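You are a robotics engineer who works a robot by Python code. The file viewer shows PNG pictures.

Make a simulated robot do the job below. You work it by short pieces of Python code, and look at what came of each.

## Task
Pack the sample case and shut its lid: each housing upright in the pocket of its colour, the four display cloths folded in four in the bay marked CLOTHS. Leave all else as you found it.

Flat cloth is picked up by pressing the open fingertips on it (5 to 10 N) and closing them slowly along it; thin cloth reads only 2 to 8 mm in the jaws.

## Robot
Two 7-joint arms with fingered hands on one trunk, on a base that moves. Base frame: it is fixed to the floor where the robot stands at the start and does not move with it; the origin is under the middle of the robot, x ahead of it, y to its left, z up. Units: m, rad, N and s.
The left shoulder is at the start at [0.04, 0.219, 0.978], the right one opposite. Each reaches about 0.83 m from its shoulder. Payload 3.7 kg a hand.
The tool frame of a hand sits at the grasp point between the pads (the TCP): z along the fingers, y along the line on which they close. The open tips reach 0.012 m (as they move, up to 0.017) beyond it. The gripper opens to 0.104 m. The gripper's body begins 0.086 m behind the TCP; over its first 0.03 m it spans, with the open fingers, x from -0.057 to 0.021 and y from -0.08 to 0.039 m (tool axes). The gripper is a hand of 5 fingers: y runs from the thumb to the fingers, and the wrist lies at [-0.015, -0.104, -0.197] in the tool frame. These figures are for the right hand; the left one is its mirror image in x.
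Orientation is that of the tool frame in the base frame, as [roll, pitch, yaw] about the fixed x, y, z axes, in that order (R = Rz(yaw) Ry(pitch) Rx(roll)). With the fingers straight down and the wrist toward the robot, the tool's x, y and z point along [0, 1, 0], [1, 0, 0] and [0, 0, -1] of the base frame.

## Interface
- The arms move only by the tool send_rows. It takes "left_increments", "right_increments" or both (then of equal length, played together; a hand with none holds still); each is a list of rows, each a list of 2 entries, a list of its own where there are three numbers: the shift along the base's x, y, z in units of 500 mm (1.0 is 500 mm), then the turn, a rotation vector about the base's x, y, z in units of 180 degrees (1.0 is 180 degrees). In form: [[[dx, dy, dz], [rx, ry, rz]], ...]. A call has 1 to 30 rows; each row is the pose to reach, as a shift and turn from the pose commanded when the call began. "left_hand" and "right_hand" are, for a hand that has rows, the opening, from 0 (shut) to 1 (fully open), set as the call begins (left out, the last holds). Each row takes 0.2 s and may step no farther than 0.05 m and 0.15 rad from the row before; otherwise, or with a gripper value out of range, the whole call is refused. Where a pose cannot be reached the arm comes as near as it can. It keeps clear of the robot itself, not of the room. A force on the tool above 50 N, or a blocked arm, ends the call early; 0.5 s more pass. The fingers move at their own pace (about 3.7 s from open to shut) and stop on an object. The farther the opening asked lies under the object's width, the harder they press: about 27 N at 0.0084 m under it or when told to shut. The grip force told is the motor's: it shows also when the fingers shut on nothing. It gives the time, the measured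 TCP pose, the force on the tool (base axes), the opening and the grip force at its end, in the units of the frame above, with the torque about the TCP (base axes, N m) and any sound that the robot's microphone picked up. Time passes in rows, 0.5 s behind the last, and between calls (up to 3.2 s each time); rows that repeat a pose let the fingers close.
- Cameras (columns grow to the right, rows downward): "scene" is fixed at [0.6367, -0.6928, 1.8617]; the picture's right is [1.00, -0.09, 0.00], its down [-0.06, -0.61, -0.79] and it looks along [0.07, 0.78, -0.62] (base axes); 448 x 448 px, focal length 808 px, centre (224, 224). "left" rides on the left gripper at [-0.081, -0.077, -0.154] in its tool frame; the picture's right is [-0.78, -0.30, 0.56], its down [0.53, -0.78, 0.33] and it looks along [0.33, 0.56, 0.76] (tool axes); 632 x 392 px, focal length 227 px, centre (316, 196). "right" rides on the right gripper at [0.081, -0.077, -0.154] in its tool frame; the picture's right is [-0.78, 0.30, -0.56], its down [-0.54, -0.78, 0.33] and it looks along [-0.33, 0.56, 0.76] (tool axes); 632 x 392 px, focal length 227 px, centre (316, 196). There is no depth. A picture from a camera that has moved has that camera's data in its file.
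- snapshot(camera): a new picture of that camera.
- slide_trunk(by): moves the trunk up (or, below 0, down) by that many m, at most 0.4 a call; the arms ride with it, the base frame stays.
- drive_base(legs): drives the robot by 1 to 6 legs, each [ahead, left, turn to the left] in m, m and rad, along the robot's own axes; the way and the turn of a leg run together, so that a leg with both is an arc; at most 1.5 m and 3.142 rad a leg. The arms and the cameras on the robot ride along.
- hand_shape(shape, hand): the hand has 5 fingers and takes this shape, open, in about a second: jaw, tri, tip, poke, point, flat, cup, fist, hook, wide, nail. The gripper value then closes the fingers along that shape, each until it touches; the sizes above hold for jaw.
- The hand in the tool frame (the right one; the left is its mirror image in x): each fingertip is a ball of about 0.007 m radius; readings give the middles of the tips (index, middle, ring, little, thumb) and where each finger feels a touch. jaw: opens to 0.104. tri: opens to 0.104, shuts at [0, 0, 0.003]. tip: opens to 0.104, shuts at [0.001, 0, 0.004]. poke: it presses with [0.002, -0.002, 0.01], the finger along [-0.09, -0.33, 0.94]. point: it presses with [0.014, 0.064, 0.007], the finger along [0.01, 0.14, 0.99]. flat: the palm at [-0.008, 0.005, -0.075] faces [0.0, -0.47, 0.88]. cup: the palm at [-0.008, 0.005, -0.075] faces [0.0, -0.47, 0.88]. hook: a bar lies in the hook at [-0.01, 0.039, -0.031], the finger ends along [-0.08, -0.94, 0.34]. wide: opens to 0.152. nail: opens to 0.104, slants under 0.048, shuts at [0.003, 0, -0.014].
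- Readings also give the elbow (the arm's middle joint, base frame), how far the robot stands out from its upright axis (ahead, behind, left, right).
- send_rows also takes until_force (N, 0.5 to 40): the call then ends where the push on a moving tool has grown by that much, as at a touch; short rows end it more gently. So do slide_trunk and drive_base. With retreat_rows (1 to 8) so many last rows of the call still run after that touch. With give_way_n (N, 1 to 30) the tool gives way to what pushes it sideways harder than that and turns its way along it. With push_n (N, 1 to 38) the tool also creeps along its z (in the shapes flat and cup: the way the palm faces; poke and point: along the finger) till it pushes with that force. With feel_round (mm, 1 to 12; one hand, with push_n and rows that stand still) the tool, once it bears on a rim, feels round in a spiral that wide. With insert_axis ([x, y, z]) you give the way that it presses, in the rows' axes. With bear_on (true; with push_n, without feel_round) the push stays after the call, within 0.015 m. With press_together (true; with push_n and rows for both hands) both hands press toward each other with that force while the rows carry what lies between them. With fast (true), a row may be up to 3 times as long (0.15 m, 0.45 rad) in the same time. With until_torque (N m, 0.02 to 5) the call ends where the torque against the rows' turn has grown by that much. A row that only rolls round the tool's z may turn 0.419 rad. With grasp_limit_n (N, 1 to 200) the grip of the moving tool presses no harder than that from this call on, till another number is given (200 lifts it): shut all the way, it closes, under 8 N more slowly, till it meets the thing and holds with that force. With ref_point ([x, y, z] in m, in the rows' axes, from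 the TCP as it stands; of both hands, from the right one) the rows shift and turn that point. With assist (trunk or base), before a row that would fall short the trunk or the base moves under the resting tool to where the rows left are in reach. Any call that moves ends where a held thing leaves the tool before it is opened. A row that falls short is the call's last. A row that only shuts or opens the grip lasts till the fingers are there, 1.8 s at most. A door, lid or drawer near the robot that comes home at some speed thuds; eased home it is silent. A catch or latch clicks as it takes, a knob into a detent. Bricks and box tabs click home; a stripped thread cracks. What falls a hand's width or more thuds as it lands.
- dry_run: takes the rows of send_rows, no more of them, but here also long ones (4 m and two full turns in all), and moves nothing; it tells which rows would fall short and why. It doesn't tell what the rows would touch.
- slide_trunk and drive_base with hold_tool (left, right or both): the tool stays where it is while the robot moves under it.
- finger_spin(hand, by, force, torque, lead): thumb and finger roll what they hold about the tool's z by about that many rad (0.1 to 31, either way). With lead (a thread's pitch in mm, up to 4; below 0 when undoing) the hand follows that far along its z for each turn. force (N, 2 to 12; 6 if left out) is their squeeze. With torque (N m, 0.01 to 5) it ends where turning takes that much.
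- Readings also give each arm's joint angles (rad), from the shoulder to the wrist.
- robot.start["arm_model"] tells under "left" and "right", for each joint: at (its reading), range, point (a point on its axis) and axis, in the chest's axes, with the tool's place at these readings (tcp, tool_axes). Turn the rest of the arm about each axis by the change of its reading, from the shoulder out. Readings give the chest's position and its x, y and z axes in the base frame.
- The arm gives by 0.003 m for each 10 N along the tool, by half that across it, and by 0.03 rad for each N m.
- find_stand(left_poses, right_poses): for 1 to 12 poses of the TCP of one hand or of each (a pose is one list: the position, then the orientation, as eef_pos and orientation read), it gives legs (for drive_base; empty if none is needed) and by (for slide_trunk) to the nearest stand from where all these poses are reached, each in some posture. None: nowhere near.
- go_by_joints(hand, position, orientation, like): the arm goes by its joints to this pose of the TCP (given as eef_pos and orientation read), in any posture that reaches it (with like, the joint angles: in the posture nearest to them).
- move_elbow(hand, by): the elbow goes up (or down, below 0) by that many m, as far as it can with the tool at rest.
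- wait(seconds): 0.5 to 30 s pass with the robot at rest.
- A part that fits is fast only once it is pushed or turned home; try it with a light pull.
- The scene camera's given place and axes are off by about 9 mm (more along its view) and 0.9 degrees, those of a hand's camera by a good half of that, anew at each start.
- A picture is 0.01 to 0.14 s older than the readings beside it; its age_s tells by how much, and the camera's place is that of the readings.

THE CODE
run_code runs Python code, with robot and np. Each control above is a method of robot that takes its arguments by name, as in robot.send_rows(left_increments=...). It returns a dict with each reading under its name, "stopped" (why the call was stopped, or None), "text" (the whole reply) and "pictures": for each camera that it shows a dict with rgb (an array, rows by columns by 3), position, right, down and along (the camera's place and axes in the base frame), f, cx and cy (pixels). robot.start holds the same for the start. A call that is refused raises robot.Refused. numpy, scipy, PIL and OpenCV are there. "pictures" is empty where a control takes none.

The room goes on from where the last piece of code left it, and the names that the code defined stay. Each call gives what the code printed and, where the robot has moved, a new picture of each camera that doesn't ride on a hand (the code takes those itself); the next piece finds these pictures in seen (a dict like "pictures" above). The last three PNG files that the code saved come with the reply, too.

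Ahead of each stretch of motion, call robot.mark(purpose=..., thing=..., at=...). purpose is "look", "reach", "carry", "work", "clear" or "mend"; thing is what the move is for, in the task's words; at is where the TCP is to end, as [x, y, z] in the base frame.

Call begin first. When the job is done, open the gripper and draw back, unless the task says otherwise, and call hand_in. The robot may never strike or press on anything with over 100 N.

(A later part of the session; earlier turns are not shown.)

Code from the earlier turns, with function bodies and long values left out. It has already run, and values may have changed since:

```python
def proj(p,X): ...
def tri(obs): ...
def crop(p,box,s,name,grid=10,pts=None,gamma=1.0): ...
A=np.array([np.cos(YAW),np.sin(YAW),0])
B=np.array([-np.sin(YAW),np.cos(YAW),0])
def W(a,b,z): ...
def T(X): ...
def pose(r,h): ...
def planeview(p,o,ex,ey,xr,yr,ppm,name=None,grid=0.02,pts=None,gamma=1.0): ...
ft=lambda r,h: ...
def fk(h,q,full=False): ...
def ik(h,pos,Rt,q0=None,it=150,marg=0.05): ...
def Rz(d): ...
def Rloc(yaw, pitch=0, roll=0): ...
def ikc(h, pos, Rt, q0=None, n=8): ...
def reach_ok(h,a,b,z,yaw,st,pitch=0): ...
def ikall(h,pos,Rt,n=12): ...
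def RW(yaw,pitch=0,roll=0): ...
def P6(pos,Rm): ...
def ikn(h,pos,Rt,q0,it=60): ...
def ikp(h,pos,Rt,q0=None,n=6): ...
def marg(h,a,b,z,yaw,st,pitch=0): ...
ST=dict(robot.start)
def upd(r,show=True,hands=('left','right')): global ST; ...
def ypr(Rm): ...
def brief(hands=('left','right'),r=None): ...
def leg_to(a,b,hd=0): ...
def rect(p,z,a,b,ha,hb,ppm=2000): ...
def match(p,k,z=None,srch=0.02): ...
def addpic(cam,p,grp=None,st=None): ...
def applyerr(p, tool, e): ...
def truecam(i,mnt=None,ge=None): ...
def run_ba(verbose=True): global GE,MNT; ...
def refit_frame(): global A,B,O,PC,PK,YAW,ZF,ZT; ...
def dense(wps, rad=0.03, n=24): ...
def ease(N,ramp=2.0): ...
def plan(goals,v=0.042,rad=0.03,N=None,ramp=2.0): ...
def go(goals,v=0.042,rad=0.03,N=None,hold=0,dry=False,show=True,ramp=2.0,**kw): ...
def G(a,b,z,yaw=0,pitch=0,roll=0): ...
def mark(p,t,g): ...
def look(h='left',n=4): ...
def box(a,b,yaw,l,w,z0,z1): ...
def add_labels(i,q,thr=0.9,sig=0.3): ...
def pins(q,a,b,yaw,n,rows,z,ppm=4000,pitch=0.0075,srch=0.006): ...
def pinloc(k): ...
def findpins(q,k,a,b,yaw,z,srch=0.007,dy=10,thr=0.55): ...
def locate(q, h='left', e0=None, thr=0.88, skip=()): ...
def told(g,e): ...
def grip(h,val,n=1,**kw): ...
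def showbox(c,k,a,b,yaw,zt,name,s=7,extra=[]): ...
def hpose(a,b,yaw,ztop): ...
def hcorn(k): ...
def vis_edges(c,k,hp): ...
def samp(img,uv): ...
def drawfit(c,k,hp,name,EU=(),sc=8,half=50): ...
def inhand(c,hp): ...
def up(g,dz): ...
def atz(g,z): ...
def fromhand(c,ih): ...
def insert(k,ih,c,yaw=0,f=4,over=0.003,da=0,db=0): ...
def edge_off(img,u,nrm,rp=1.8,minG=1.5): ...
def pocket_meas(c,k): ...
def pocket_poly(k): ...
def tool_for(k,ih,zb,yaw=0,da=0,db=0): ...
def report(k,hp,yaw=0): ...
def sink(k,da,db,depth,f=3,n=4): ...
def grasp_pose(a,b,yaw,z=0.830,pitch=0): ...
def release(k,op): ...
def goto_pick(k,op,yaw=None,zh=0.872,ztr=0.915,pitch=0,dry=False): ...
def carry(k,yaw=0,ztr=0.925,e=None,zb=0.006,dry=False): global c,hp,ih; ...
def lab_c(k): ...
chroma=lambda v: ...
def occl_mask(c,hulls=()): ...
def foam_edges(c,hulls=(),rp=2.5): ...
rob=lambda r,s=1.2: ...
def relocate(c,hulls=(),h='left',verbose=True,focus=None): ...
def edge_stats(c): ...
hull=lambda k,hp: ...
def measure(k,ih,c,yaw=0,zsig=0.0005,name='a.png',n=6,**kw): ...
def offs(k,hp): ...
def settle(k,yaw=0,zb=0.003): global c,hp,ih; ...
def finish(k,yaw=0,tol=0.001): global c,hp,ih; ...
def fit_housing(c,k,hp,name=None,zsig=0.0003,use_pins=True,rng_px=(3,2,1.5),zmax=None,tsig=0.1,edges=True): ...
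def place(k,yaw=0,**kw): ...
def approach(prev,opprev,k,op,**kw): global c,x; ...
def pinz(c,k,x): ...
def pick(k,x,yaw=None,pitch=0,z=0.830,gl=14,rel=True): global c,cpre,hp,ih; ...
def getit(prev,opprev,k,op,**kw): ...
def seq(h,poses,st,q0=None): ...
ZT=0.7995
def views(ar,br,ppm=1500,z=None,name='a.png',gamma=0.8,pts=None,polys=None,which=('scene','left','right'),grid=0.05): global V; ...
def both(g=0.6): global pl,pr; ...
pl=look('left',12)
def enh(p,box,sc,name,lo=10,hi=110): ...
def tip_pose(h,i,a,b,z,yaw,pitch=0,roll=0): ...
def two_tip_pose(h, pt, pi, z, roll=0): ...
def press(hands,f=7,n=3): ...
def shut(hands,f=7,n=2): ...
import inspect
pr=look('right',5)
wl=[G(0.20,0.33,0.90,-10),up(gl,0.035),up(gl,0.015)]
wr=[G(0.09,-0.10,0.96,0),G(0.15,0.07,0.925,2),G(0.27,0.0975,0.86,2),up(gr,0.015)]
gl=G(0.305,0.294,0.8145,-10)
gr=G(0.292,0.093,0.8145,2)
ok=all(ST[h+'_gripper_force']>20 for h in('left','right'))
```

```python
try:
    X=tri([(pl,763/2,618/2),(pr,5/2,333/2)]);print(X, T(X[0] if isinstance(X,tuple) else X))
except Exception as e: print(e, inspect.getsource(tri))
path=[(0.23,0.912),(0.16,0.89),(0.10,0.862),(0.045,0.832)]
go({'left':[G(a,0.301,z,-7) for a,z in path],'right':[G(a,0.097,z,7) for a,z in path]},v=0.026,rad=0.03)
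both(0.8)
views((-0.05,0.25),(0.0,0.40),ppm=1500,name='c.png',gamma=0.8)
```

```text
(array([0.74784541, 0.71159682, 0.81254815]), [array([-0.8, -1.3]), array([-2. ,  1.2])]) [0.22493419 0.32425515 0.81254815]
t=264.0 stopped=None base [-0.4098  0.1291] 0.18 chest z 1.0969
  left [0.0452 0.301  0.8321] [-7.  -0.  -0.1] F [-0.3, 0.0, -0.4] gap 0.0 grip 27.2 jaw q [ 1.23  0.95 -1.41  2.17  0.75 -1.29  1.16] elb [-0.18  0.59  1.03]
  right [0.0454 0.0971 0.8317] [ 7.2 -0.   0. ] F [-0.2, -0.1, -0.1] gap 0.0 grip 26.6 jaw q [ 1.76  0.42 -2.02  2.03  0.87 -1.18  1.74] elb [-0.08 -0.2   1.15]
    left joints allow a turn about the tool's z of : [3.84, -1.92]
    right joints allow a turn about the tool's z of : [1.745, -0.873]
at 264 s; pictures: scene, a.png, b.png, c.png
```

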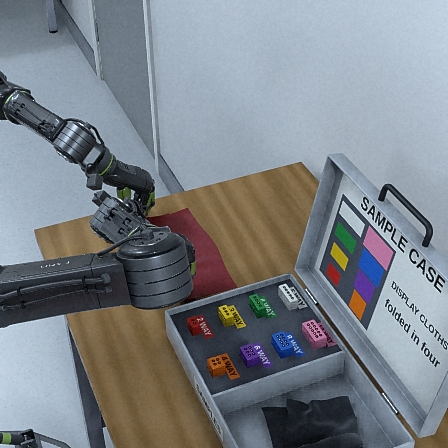

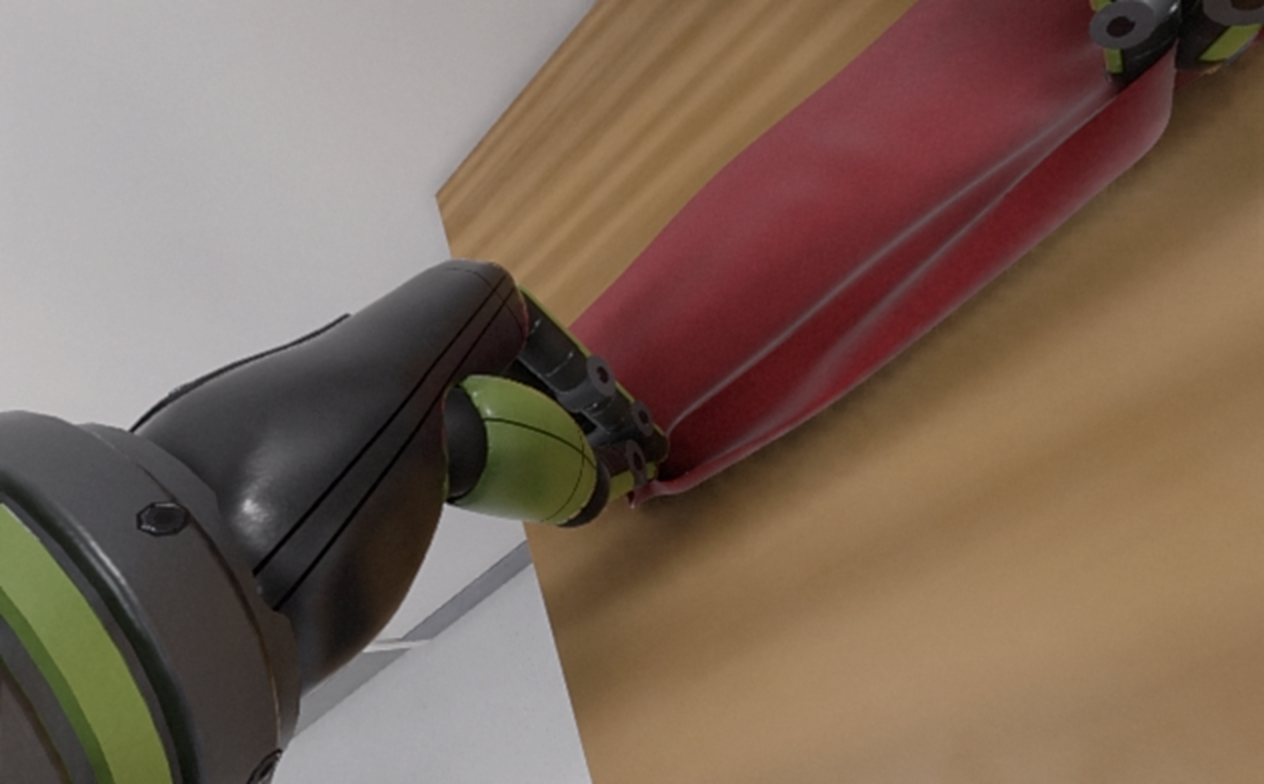

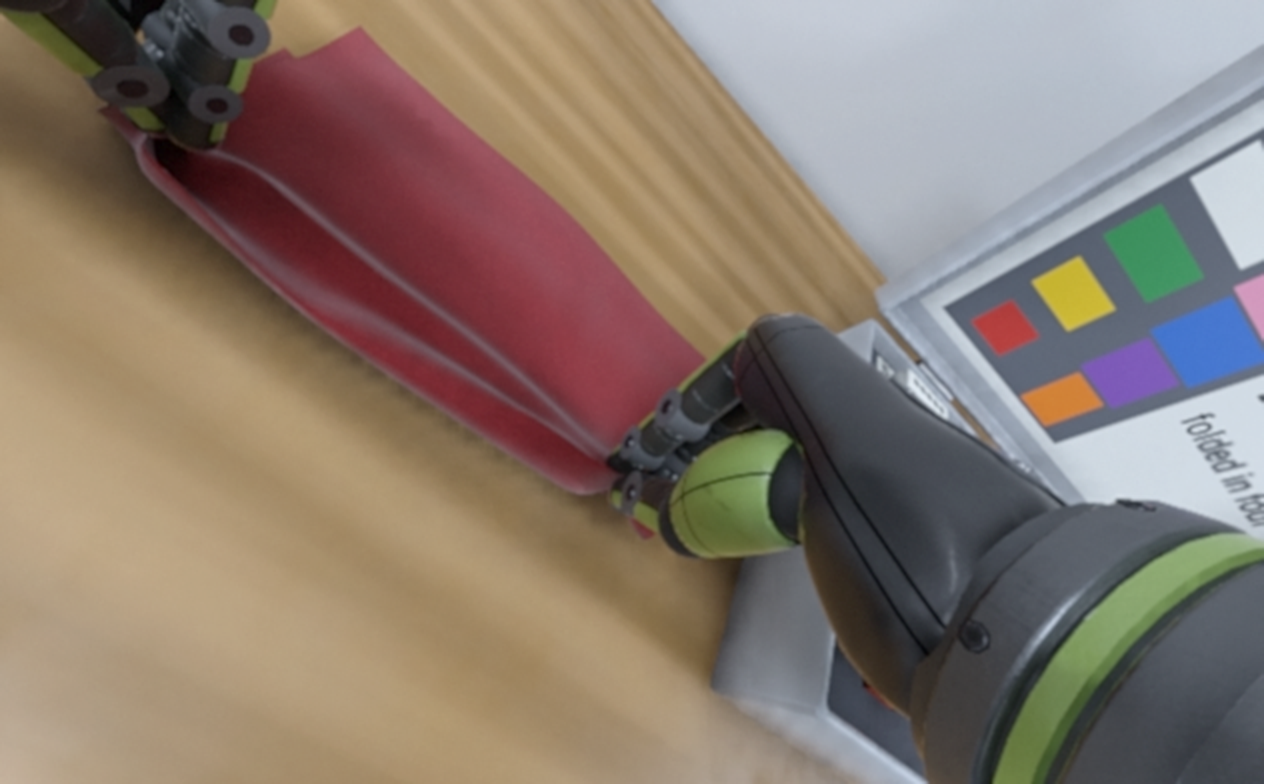

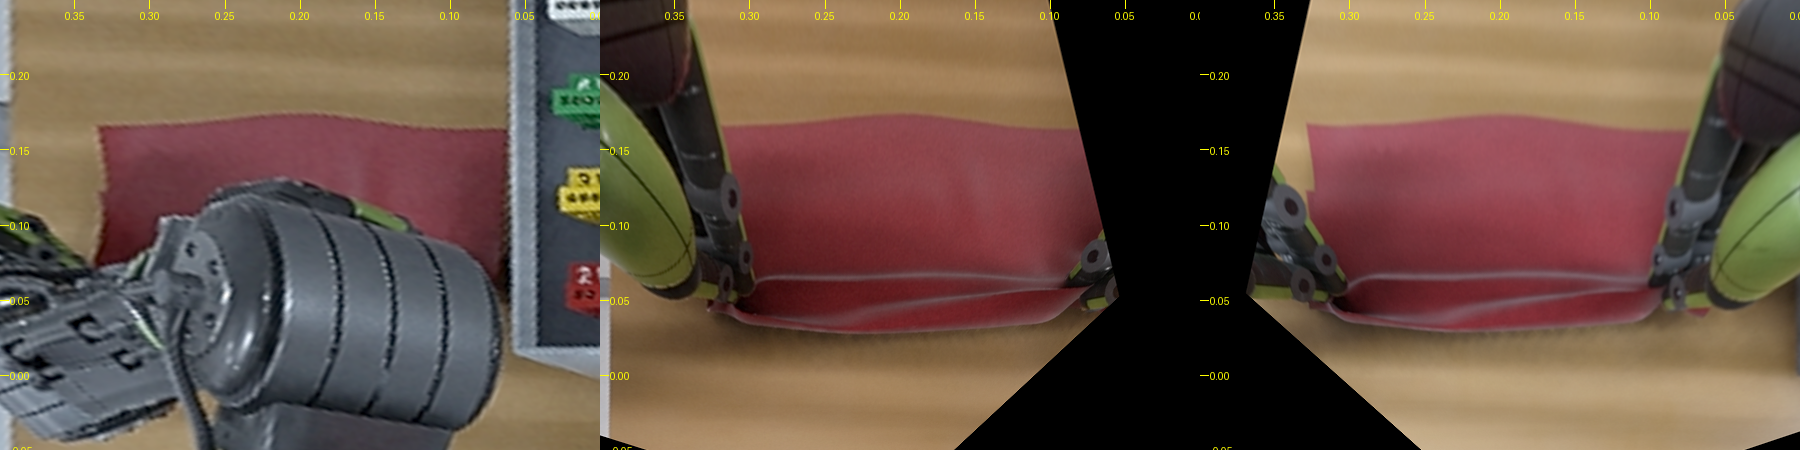

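```python
Rm=RW(0,35,0);print('tool z in table axes',np.round([Rm[:,2]@A,Rm[:,2]@B,Rm[2,2]],2))
st=(-0.41,0.129,1.097)
for p in (35,):
  print('L',seq('left',[(0.12,0.301,0.90,-7,10),(0.25,0.301,0.945,-7,25),(0.36,0.301,0.935,-7,p),(0.25,0.301,0.89,-7,p),(0.15,0.301,0.85,-7,p),(0.12,0.301,0.835,-7,p),(0.10,0.301,0.835,-7,p)],st))
  print('R',seq('right',[(0.12,0.097,0.90,7,10),(0.25,0.097,0.945,7,25),(0.36,0.097,0.935,7,p),(0.25,0.097,0.89,7,p),(0.15,0.097,0.85,7,p),(0.12,0.097,0.835,7,p),(0.10,0.097,0.835,7,p)],st))
print('R mid',seq('right',[(0.1,0.12,0.9,40),(0.165,0.19,0.86,90),(0.165,0.19,0.811,90),(0.165,0.19,0.95,90)],st))
for p in (0,35):
    cl=W(0.2,0.301,0.9)+RW(-7,p,0)@np.array([-0.081,-0.077,-0.154]);cr=W(0.2,0.097,0.9)+RW(7,p,0)@np.array([0.081,-0.077,-0.154]);print(p,T(cl),T(cr))
pr=look('right',4);crop(pr,(0,0,330,260),4,'a.png',grid=20,gamma=0.8)
```

```text
tool z in table axes [ 0.57  0.   -0.82]
L  0.49(4) 0.88(4) 0.91(2) 0.84(4) 0.49(4) 0.40(4) 0.34(4)
R  0.62(4) 0.79(2) 0.59(2) 0.81(2) 0.61(4) 0.53(4) 0.47(4)
R mid  0.76(4) 0.46(2) 0.44(2) 0.46(2)
0 [0.11370253 0.2299877  1.054     ] [0.11370253 0.1680123  1.054     ]
35 [0.03985166 0.23905545 0.98198403] [0.03985166 0.15894455 0.98198403]
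at 264 s; pictures: a.png
```

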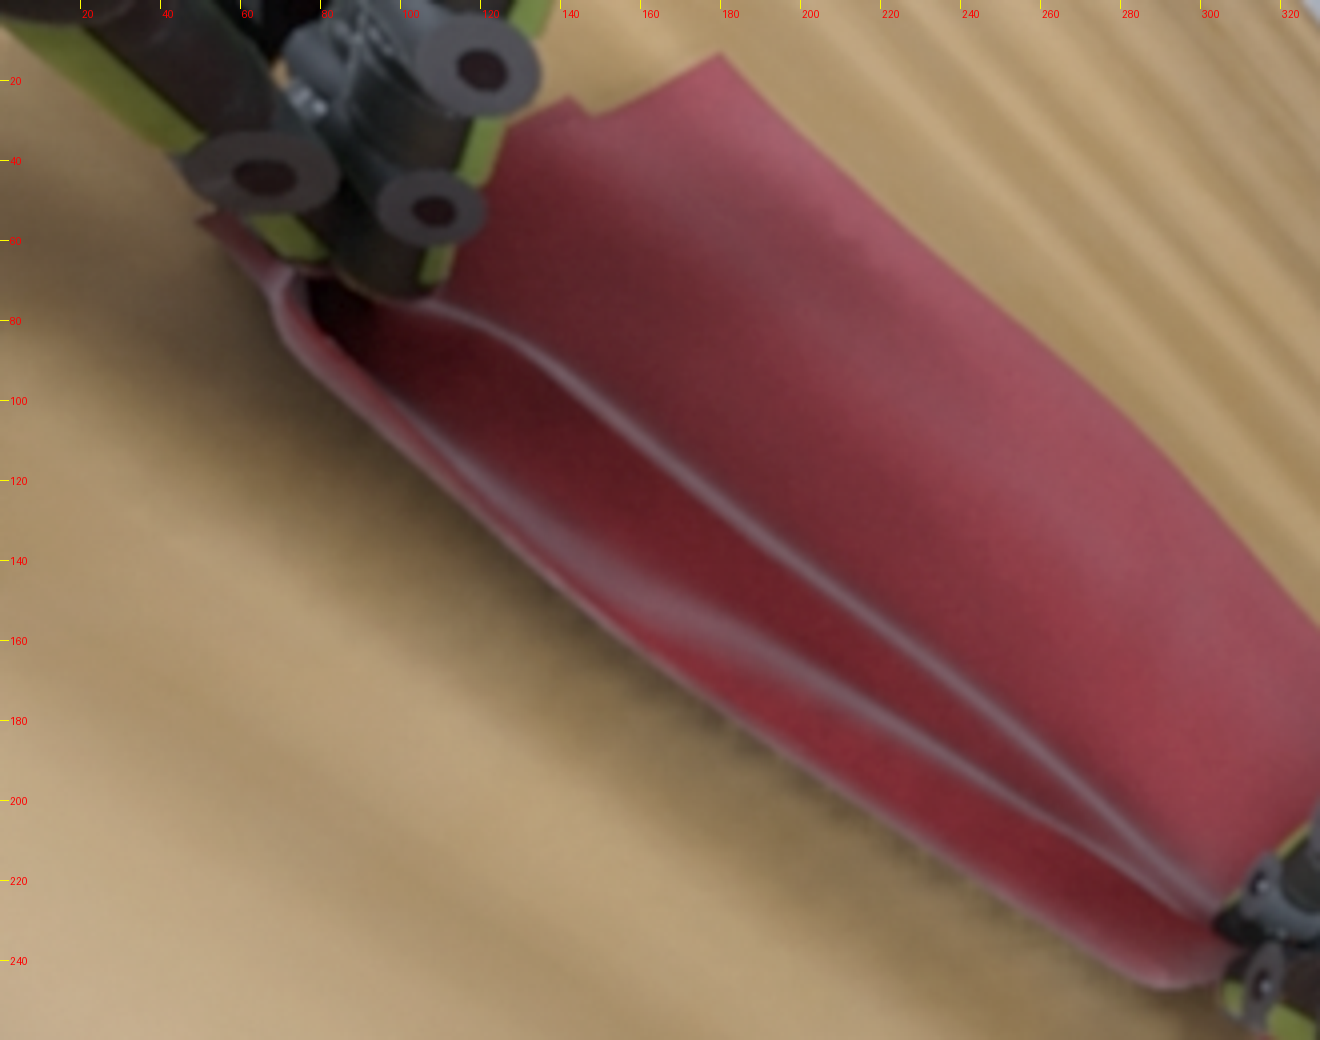

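```python
mark('mend','red cloth',G(0.125,0.097,0.838,7,40))
path=[(0.10,0.905,10),(0.20,0.945,25),(0.33,0.945,40),(0.345,0.925,40),(0.29,0.905,40),(0.22,0.875,40),(0.165,0.85,40)]
go({'left':[G(a,0.301,z,-7,p) for a,z,p in path],'right':[G(a,0.097,z,7,p) for a,z,p in path]},v=0.028,rad=0.025)
both(0.8)
views((0.05,0.35),(0.0,0.40),ppm=1500,name='c.png',gamma=0.8)
```

```text
t=269.0 stopped=None base [-0.4098  0.1291] 0.18 chest z 1.0949
  left [0.165  0.3006 0.8497] [-6.6 40.1 -0.1] F [-0.3, -0.1, -0.5] gap 0.0 grip 27.0 jaw q [ 0.83  0.88 -1.21  1.99 -0.25 -0.92  1.44] elb [-0.21  0.58  0.95]
  right [0.1646 0.0965 0.85  ] [ 6.7 40.2  0. ] F [-0.1, -0.3, 0.1] gap 0.0 grip 27.0 jaw q [ 1.5   0.42 -2.04  1.87 -0.1  -1.33  1.99] elb [-0.07 -0.2   1.07]
    left joints allow a turn about the tool's z of : [5.585, -2.269]
    right joints allow a turn about the tool's z of : [1.745, -6.109]
at 269 s; pictures: scene, a.png, b.png, c.png
```

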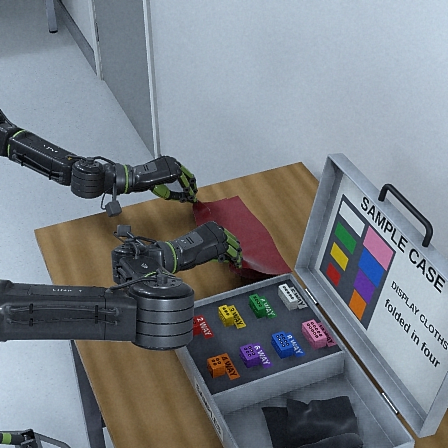

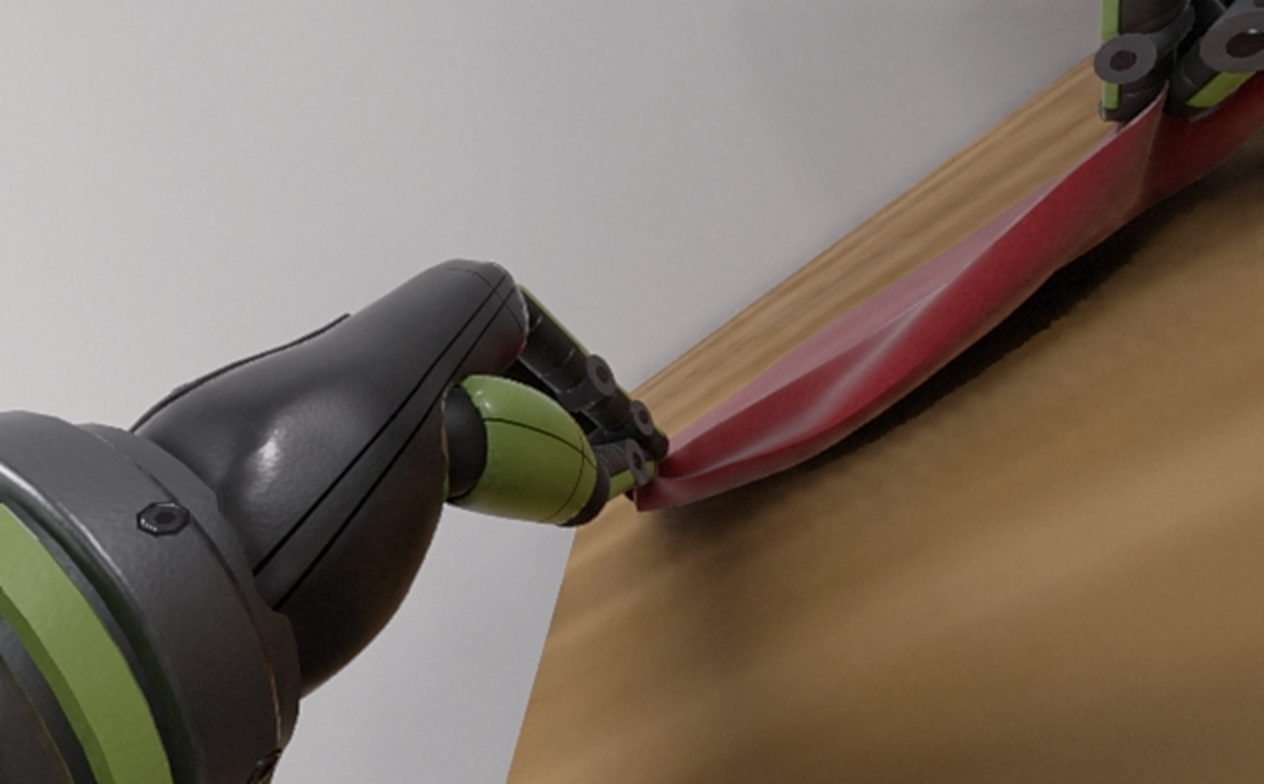

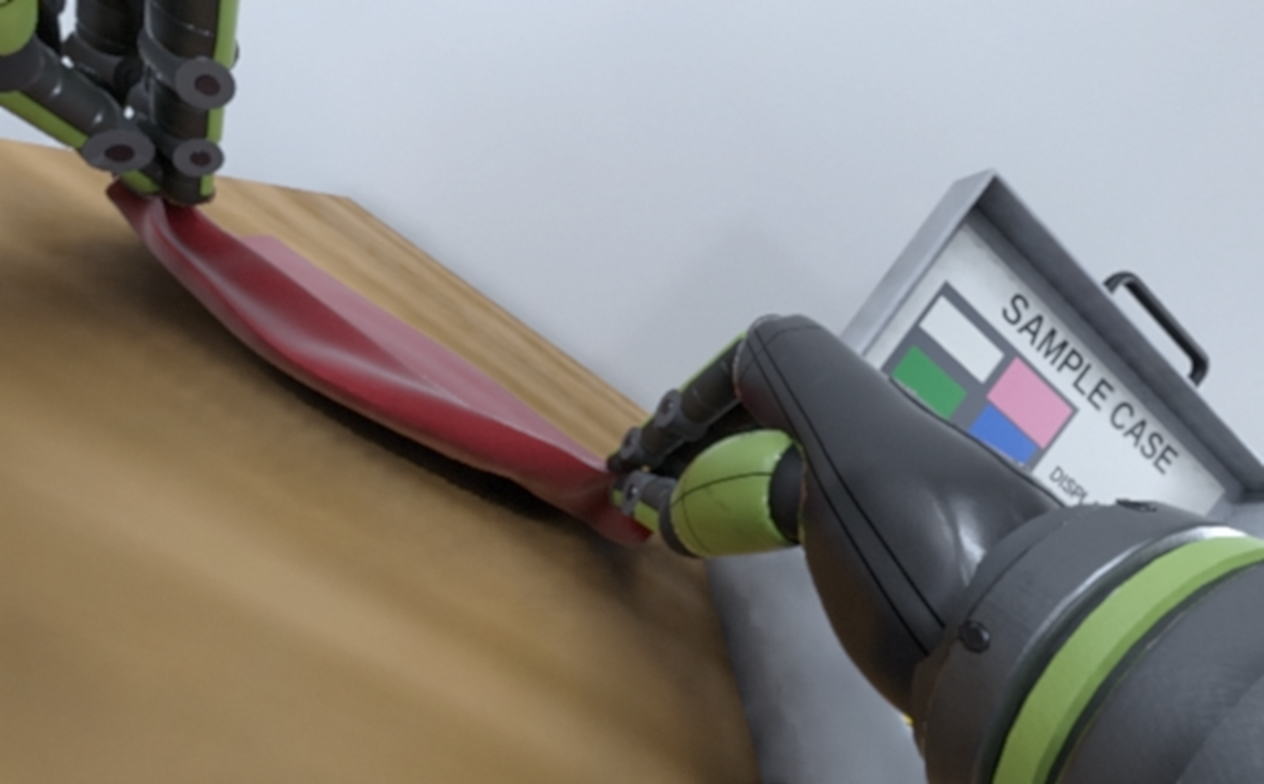

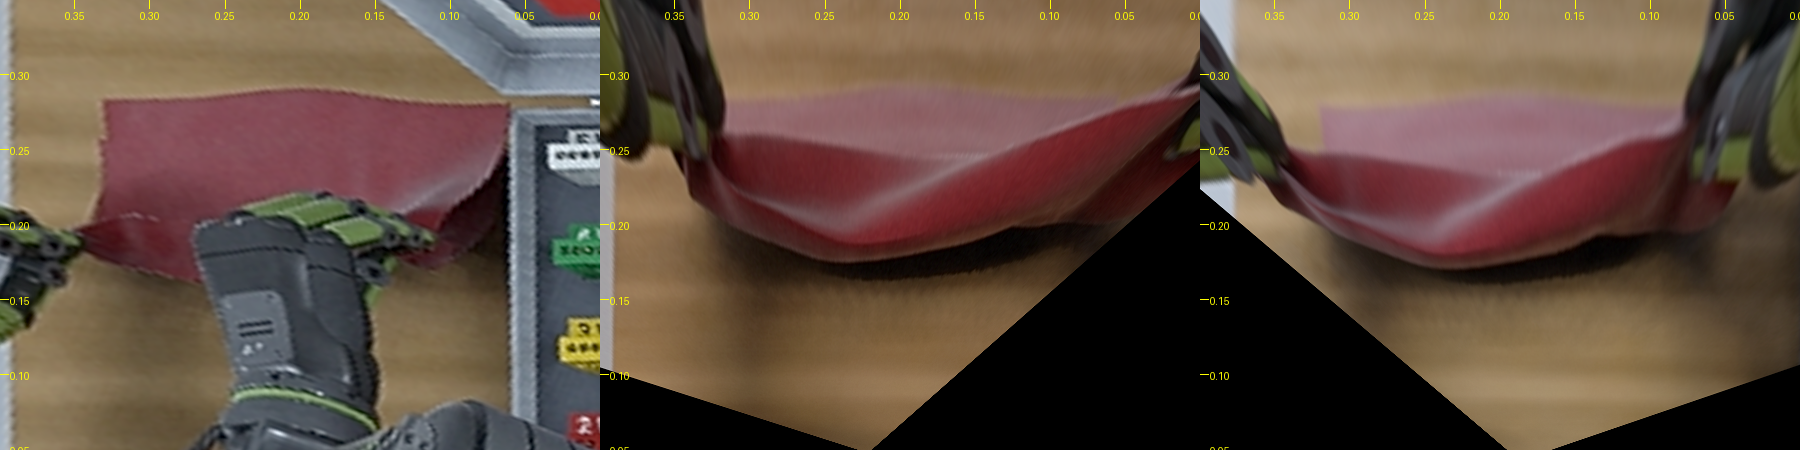

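```python
path=[(0.135,0.836,38),(0.118,0.830,34)]
go({'left':[G(a,0.302,z,-7,p) for a,z,p in path],'right':[G(a,0.096,z,7,p) for a,z,p in path]},v=0.022)
mark('clear','red cloth',G(0.08,0.097,0.90,7,10))
path=[(0.100,0.834,28)]
go({'left':[G(a,0.302,z,-7,p) for a,z,p in path],'right':[G(a,0.096,z,7,p) for a,z,p in path]},N=5,ramp=1.0,left_hand=0.3,right_hand=0.3)
go({'left':[G(0.065,0.305,0.85,-7,18),G(0.06,0.37,0.93,-10,5)],'right':[G(0.065,0.096,0.85,7,18),G(0.07,0.10,0.90,30,3)]},v=0.03,right_hand=0.62,left_hand=0.5)
both(0.8)
views((0.05,0.35),(0.0,0.40),ppm=1500,name='c.png',gamma=0.8)
```

```text
t=270.4 stopped=None base [-0.4098  0.1291] 0.18 chest z 1.0958
  left [0.1176 0.3027 0.8305] [-7.3 33.9  0.2] F [-0.4, -0.3, -0.4] gap 0.0 grip 26.9 jaw q [ 0.8   0.95 -1.25  2.12 -0.17 -1.    1.41] elb [-0.22  0.59  0.96]
  right [0.1182 0.0961 0.8299] [ 7.1 34.1  0.3] F [-0.1, -0.1, 0.0] gap 0.0 grip 26.6 jaw q [ 1.48  0.44 -2.04  2.   -0.03 -1.39  1.96] elb [-0.08 -0.21  1.06]
    left joints allow a turn about the tool's z of : [1.396, -1.92]
    right joints allow a turn about the tool's z of : [1.571, -6.109]
t=271.8 stopped=None base [-0.4098  0.1291] 0.18 chest z 1.0958
  left [0.1005 0.3024 0.8342] [-7.1 28.1  0. ] F [-0.5, -0.2, -0.3] gap 0.0312 grip 0.0 jaw q [ 0.86  0.96 -1.25  2.18  0.01 -1.07  1.33] elb [-0.22  0.6   0.97]
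  right [0.0993 0.0961 0.8342] [ 7.2 28.  -0.2] F [-0.1, -0.1, -0.3] gap 0.0308 grip 0.0 jaw q [ 1.52  0.46 -2.    2.06  0.13 -1.39  1.9 ] elb [-0.08 -0.21  1.07]
    left joints allow a turn about the tool's z of : [1.047, -1.222]
    right joints allow a turn about the tool's z of : [1.396, -6.283]
t=274.2 stopped=None base [-0.4098  0.1291] 0.18 chest z 1.0957
  left [0.0598 0.37   0.93  ] [-9.8  5.2 -0.2] F [-0.6, 0.1, -0.5] gap 0.0506 grip 0.0 jaw q [ 1.24  1.16 -1.1   2.18  1.02 -1.26  0.84] elb [-0.23  0.63  1.06]
  right [0.0713 0.1005 0.9   ] [29.6  2.7  0.1] F [-0.2, -0.1, 0.0] gap 0.064 grip 0.0 jaw q [ 1.84  0.57 -1.9   1.98  1.07 -0.92  1.14] elb [-0.1  -0.24  1.16]
    left joints allow a turn about the tool's z of : [3.665, -2.094]
    right joints allow a turn about the tool's z of : [2.793, -3.491]
at 274 s; pictures: scene, a.png, b.png, c.png
```

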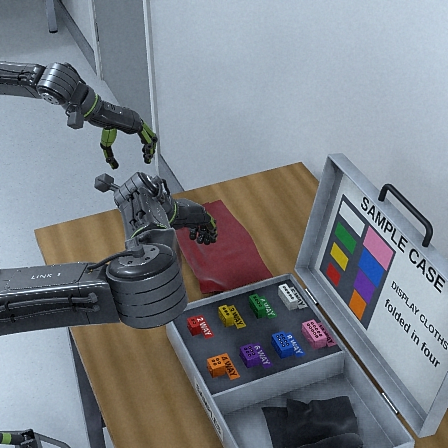

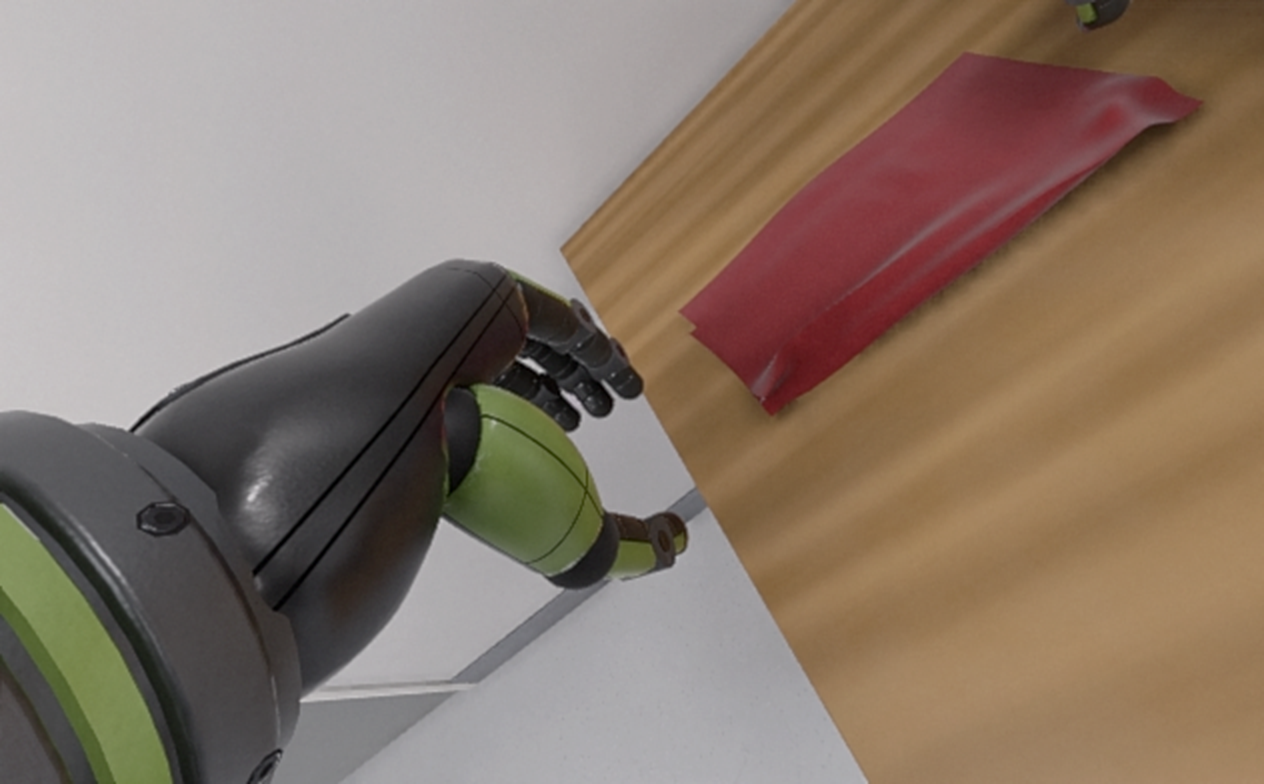

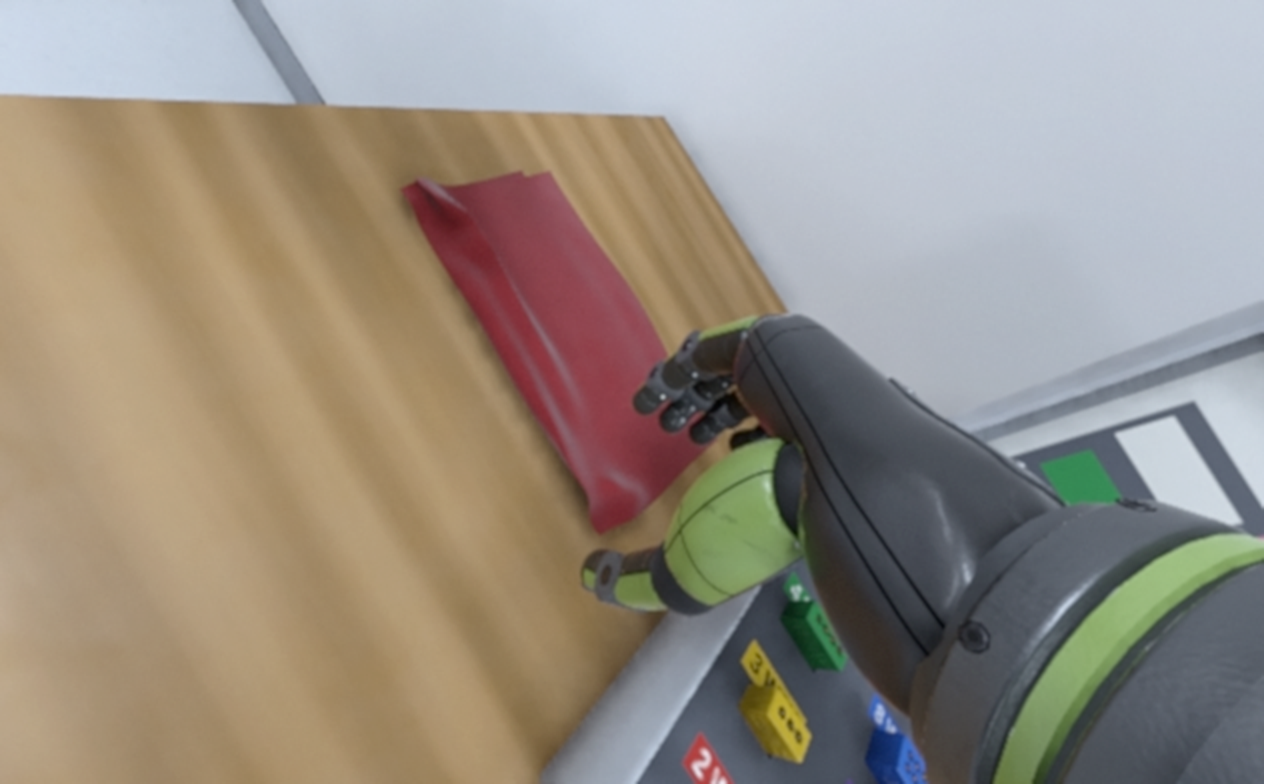

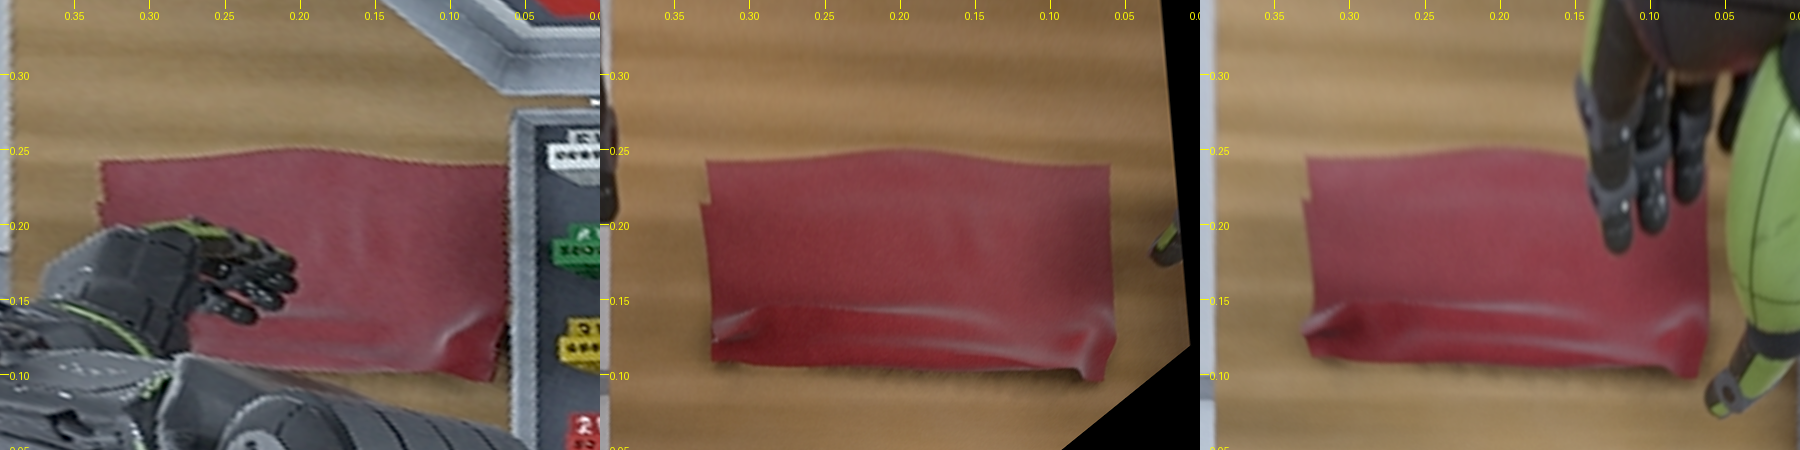

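```python
g=G(0.168,0.196,0.8155,90)
mark('reach','red cloth',g)
go({'right':[G(0.15,0.18,0.87,80),up(g,0.02),g]},v=0.04,right_hand=0.62)
print(np.round([T(x) for x in ft(ST,'right')],4))
press(['right'],7,3)
shut(['right'],7)
print(ST['right_fingertips'])
if ST['right_gripper_force']>20:
    mark('carry','red cloth',G(0.172,-0.305,0.84,0))
    go({'right':[G(0.168,0.196,0.92,90),G(0.13,0.17,0.965,80)]},v=0.028)
both(0.8)
```

```text
t=277.1 stopped=None base [-0.4098  0.1291] 0.18 chest z 1.0964
  right [0.1679 0.1951 0.8148] [90.   0.1 -0.1] F [-0.1, -0.1, 0.2] gap 0.064 grip 0.0 jaw q [ 1.42  0.04 -1.56  0.73  2.01 -1.08 -1.05] elb [-0.06 -0.08  1.05]
    right joints allow a turn about the tool's z of : [0.698, -0.175]
[[0.1612 0.2347 0.8101]
 [0.179  0.2337 0.811 ]
 [0.1951 0.2352 0.815 ]
 [0.2109 0.2336 0.8271]
 [0.1672 0.1548 0.8115]]
t=277.9 stopped=None base [-0.4098  0.1291] 0.18 chest z 1.0966
  right [0.1676 0.1963 0.8105] [90.   0.2 -0.2] F [0.6, 0.2, 7.2] gap 0.0642 grip 0.0 jaw q [ 1.4   0.04 -1.55  0.72  2.01 -1.07 -1.06] elb [-0.06 -0.08  1.05]
    left_mean force : [-0.43, -0.03, -0.51]
    right_mean force : [0.09, -0.29, 2.06]
    right joints allow a turn about the tool's z of : [2.443, -0.175]
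t=281.5 stopped=None base [-0.4098  0.1292] 0.18 chest z 1.0966
  right [0.1681 0.1966 0.811 ] [90.   0.1 -0.1] F [-0.2, -0.7, 5.9] gap 0.0 grip 26.8 jaw q [ 1.4   0.03 -1.55  0.71  2.   -1.08 -1.06] elb [-0.06 -0.08  1.04]
    left_mean force : [-0.5, 0.05, -0.52]
    right_mean force : [-0.1, -0.46, 5.63]
    right joints allow a turn about the tool's z of : [2.443, -0.175]
[[0.0076, 0.0043, 0.0047], [-0.0133, 0.0005, 0.0045], [-0.027, -0.0002, 0.0005], [-0.0429, 0.0019, -0.0121], [-0.0001, -0.0082, 0.003]]
t=284.0 stopped=None base [-0.4098  0.1291] 0.18 chest z 1.0962
  right [0.1292 0.1697 0.9616] [80.1 -0.   0. ] F [-0.3, 0.1, -0.2] gap 0.0 grip 26.9 jaw q [ 1.69  0.3  -1.55  1.24  1.96 -1.08 -0.51] elb [-0.06 -0.16  1.13]
    right joints allow a turn about the tool's z of : [2.793, -0.873]
at 286 s; pictures: scene, a.png, b.png
```

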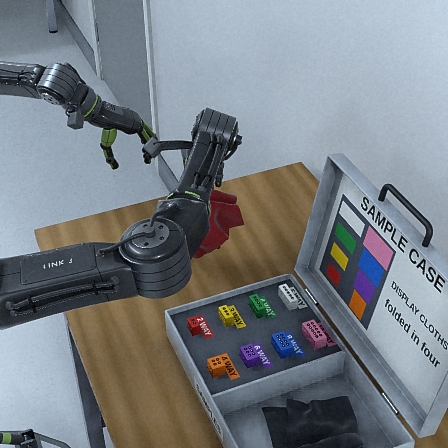

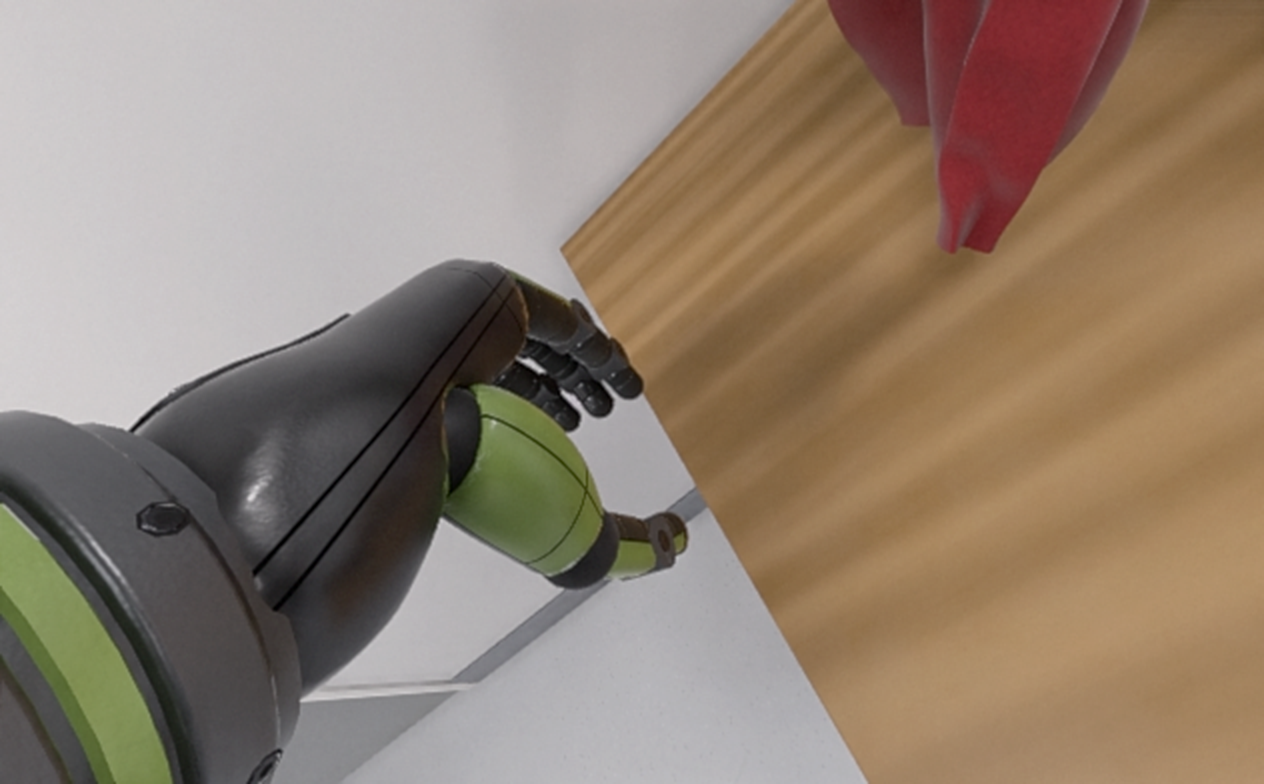

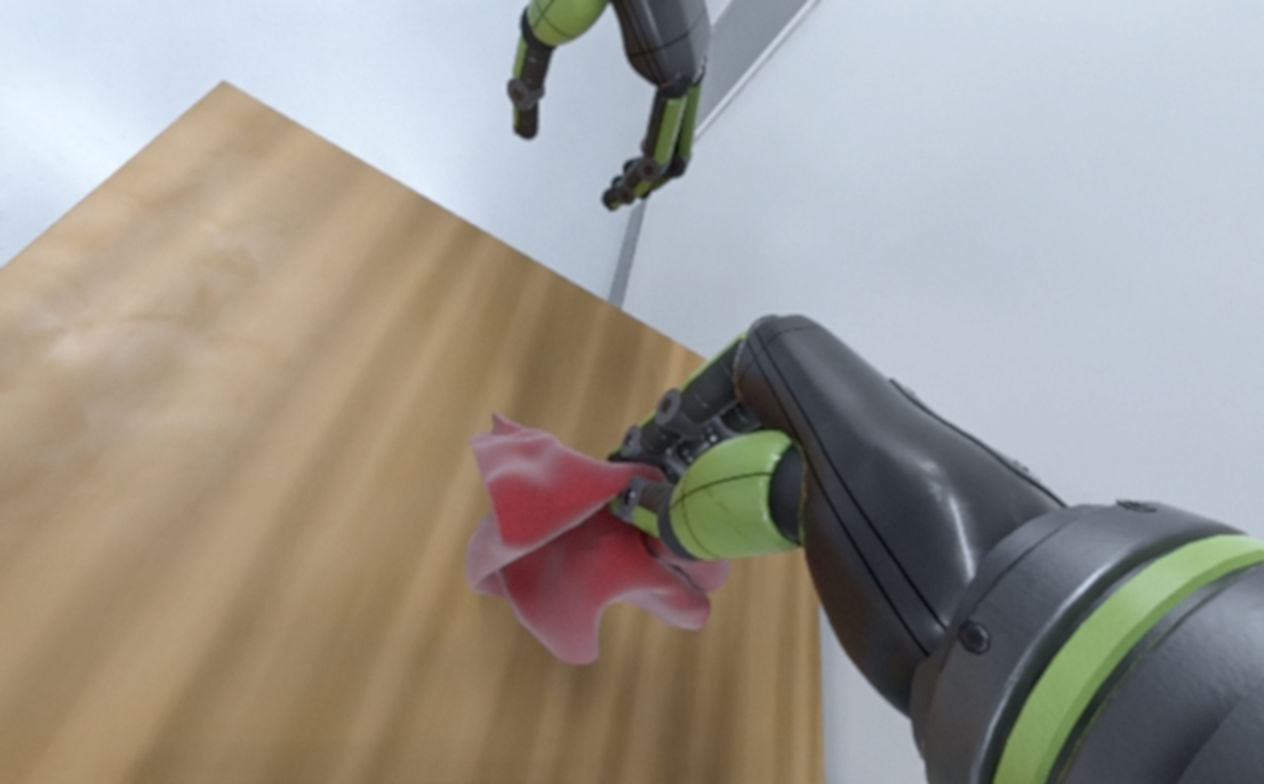

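```python
s=look('scene',8);pl=look('left',5);pr=look('right',5)
crop(s,(170,160,270,280),9,'a.png',grid=10,gamma=0.6)
crop(pr,(210,180,390,345),6,'b.png',grid=20,gamma=0.9)
crop(pl,(390,0,600,150),6,'c.png',grid=20,gamma=0.6)
for name,p_ in(('scene',s),('left',pl),('right',pr)):
    print(name,[np.round(proj(p_,W(0.129,0.17,z)),0).tolist() for z in (0.96,0.92,0.88,0.84,0.80)])
```

```text
scene [[198.0, 194.0], [198.0, 211.0], [199.0, 227.0], [199.0, 243.0], [200.0, 258.0]]
left [[463.0, -33.0], [469.0, 21.0], [473.0, 60.0], [477.0, 91.0], [479.0, 115.0]]
right [[318.0, 238.0], [296.0, 246.0], [278.0, 252.0], [265.0, 256.0], [254.0, 260.0]]
at 295 s; pictures: a.png, b.png, c.png
```

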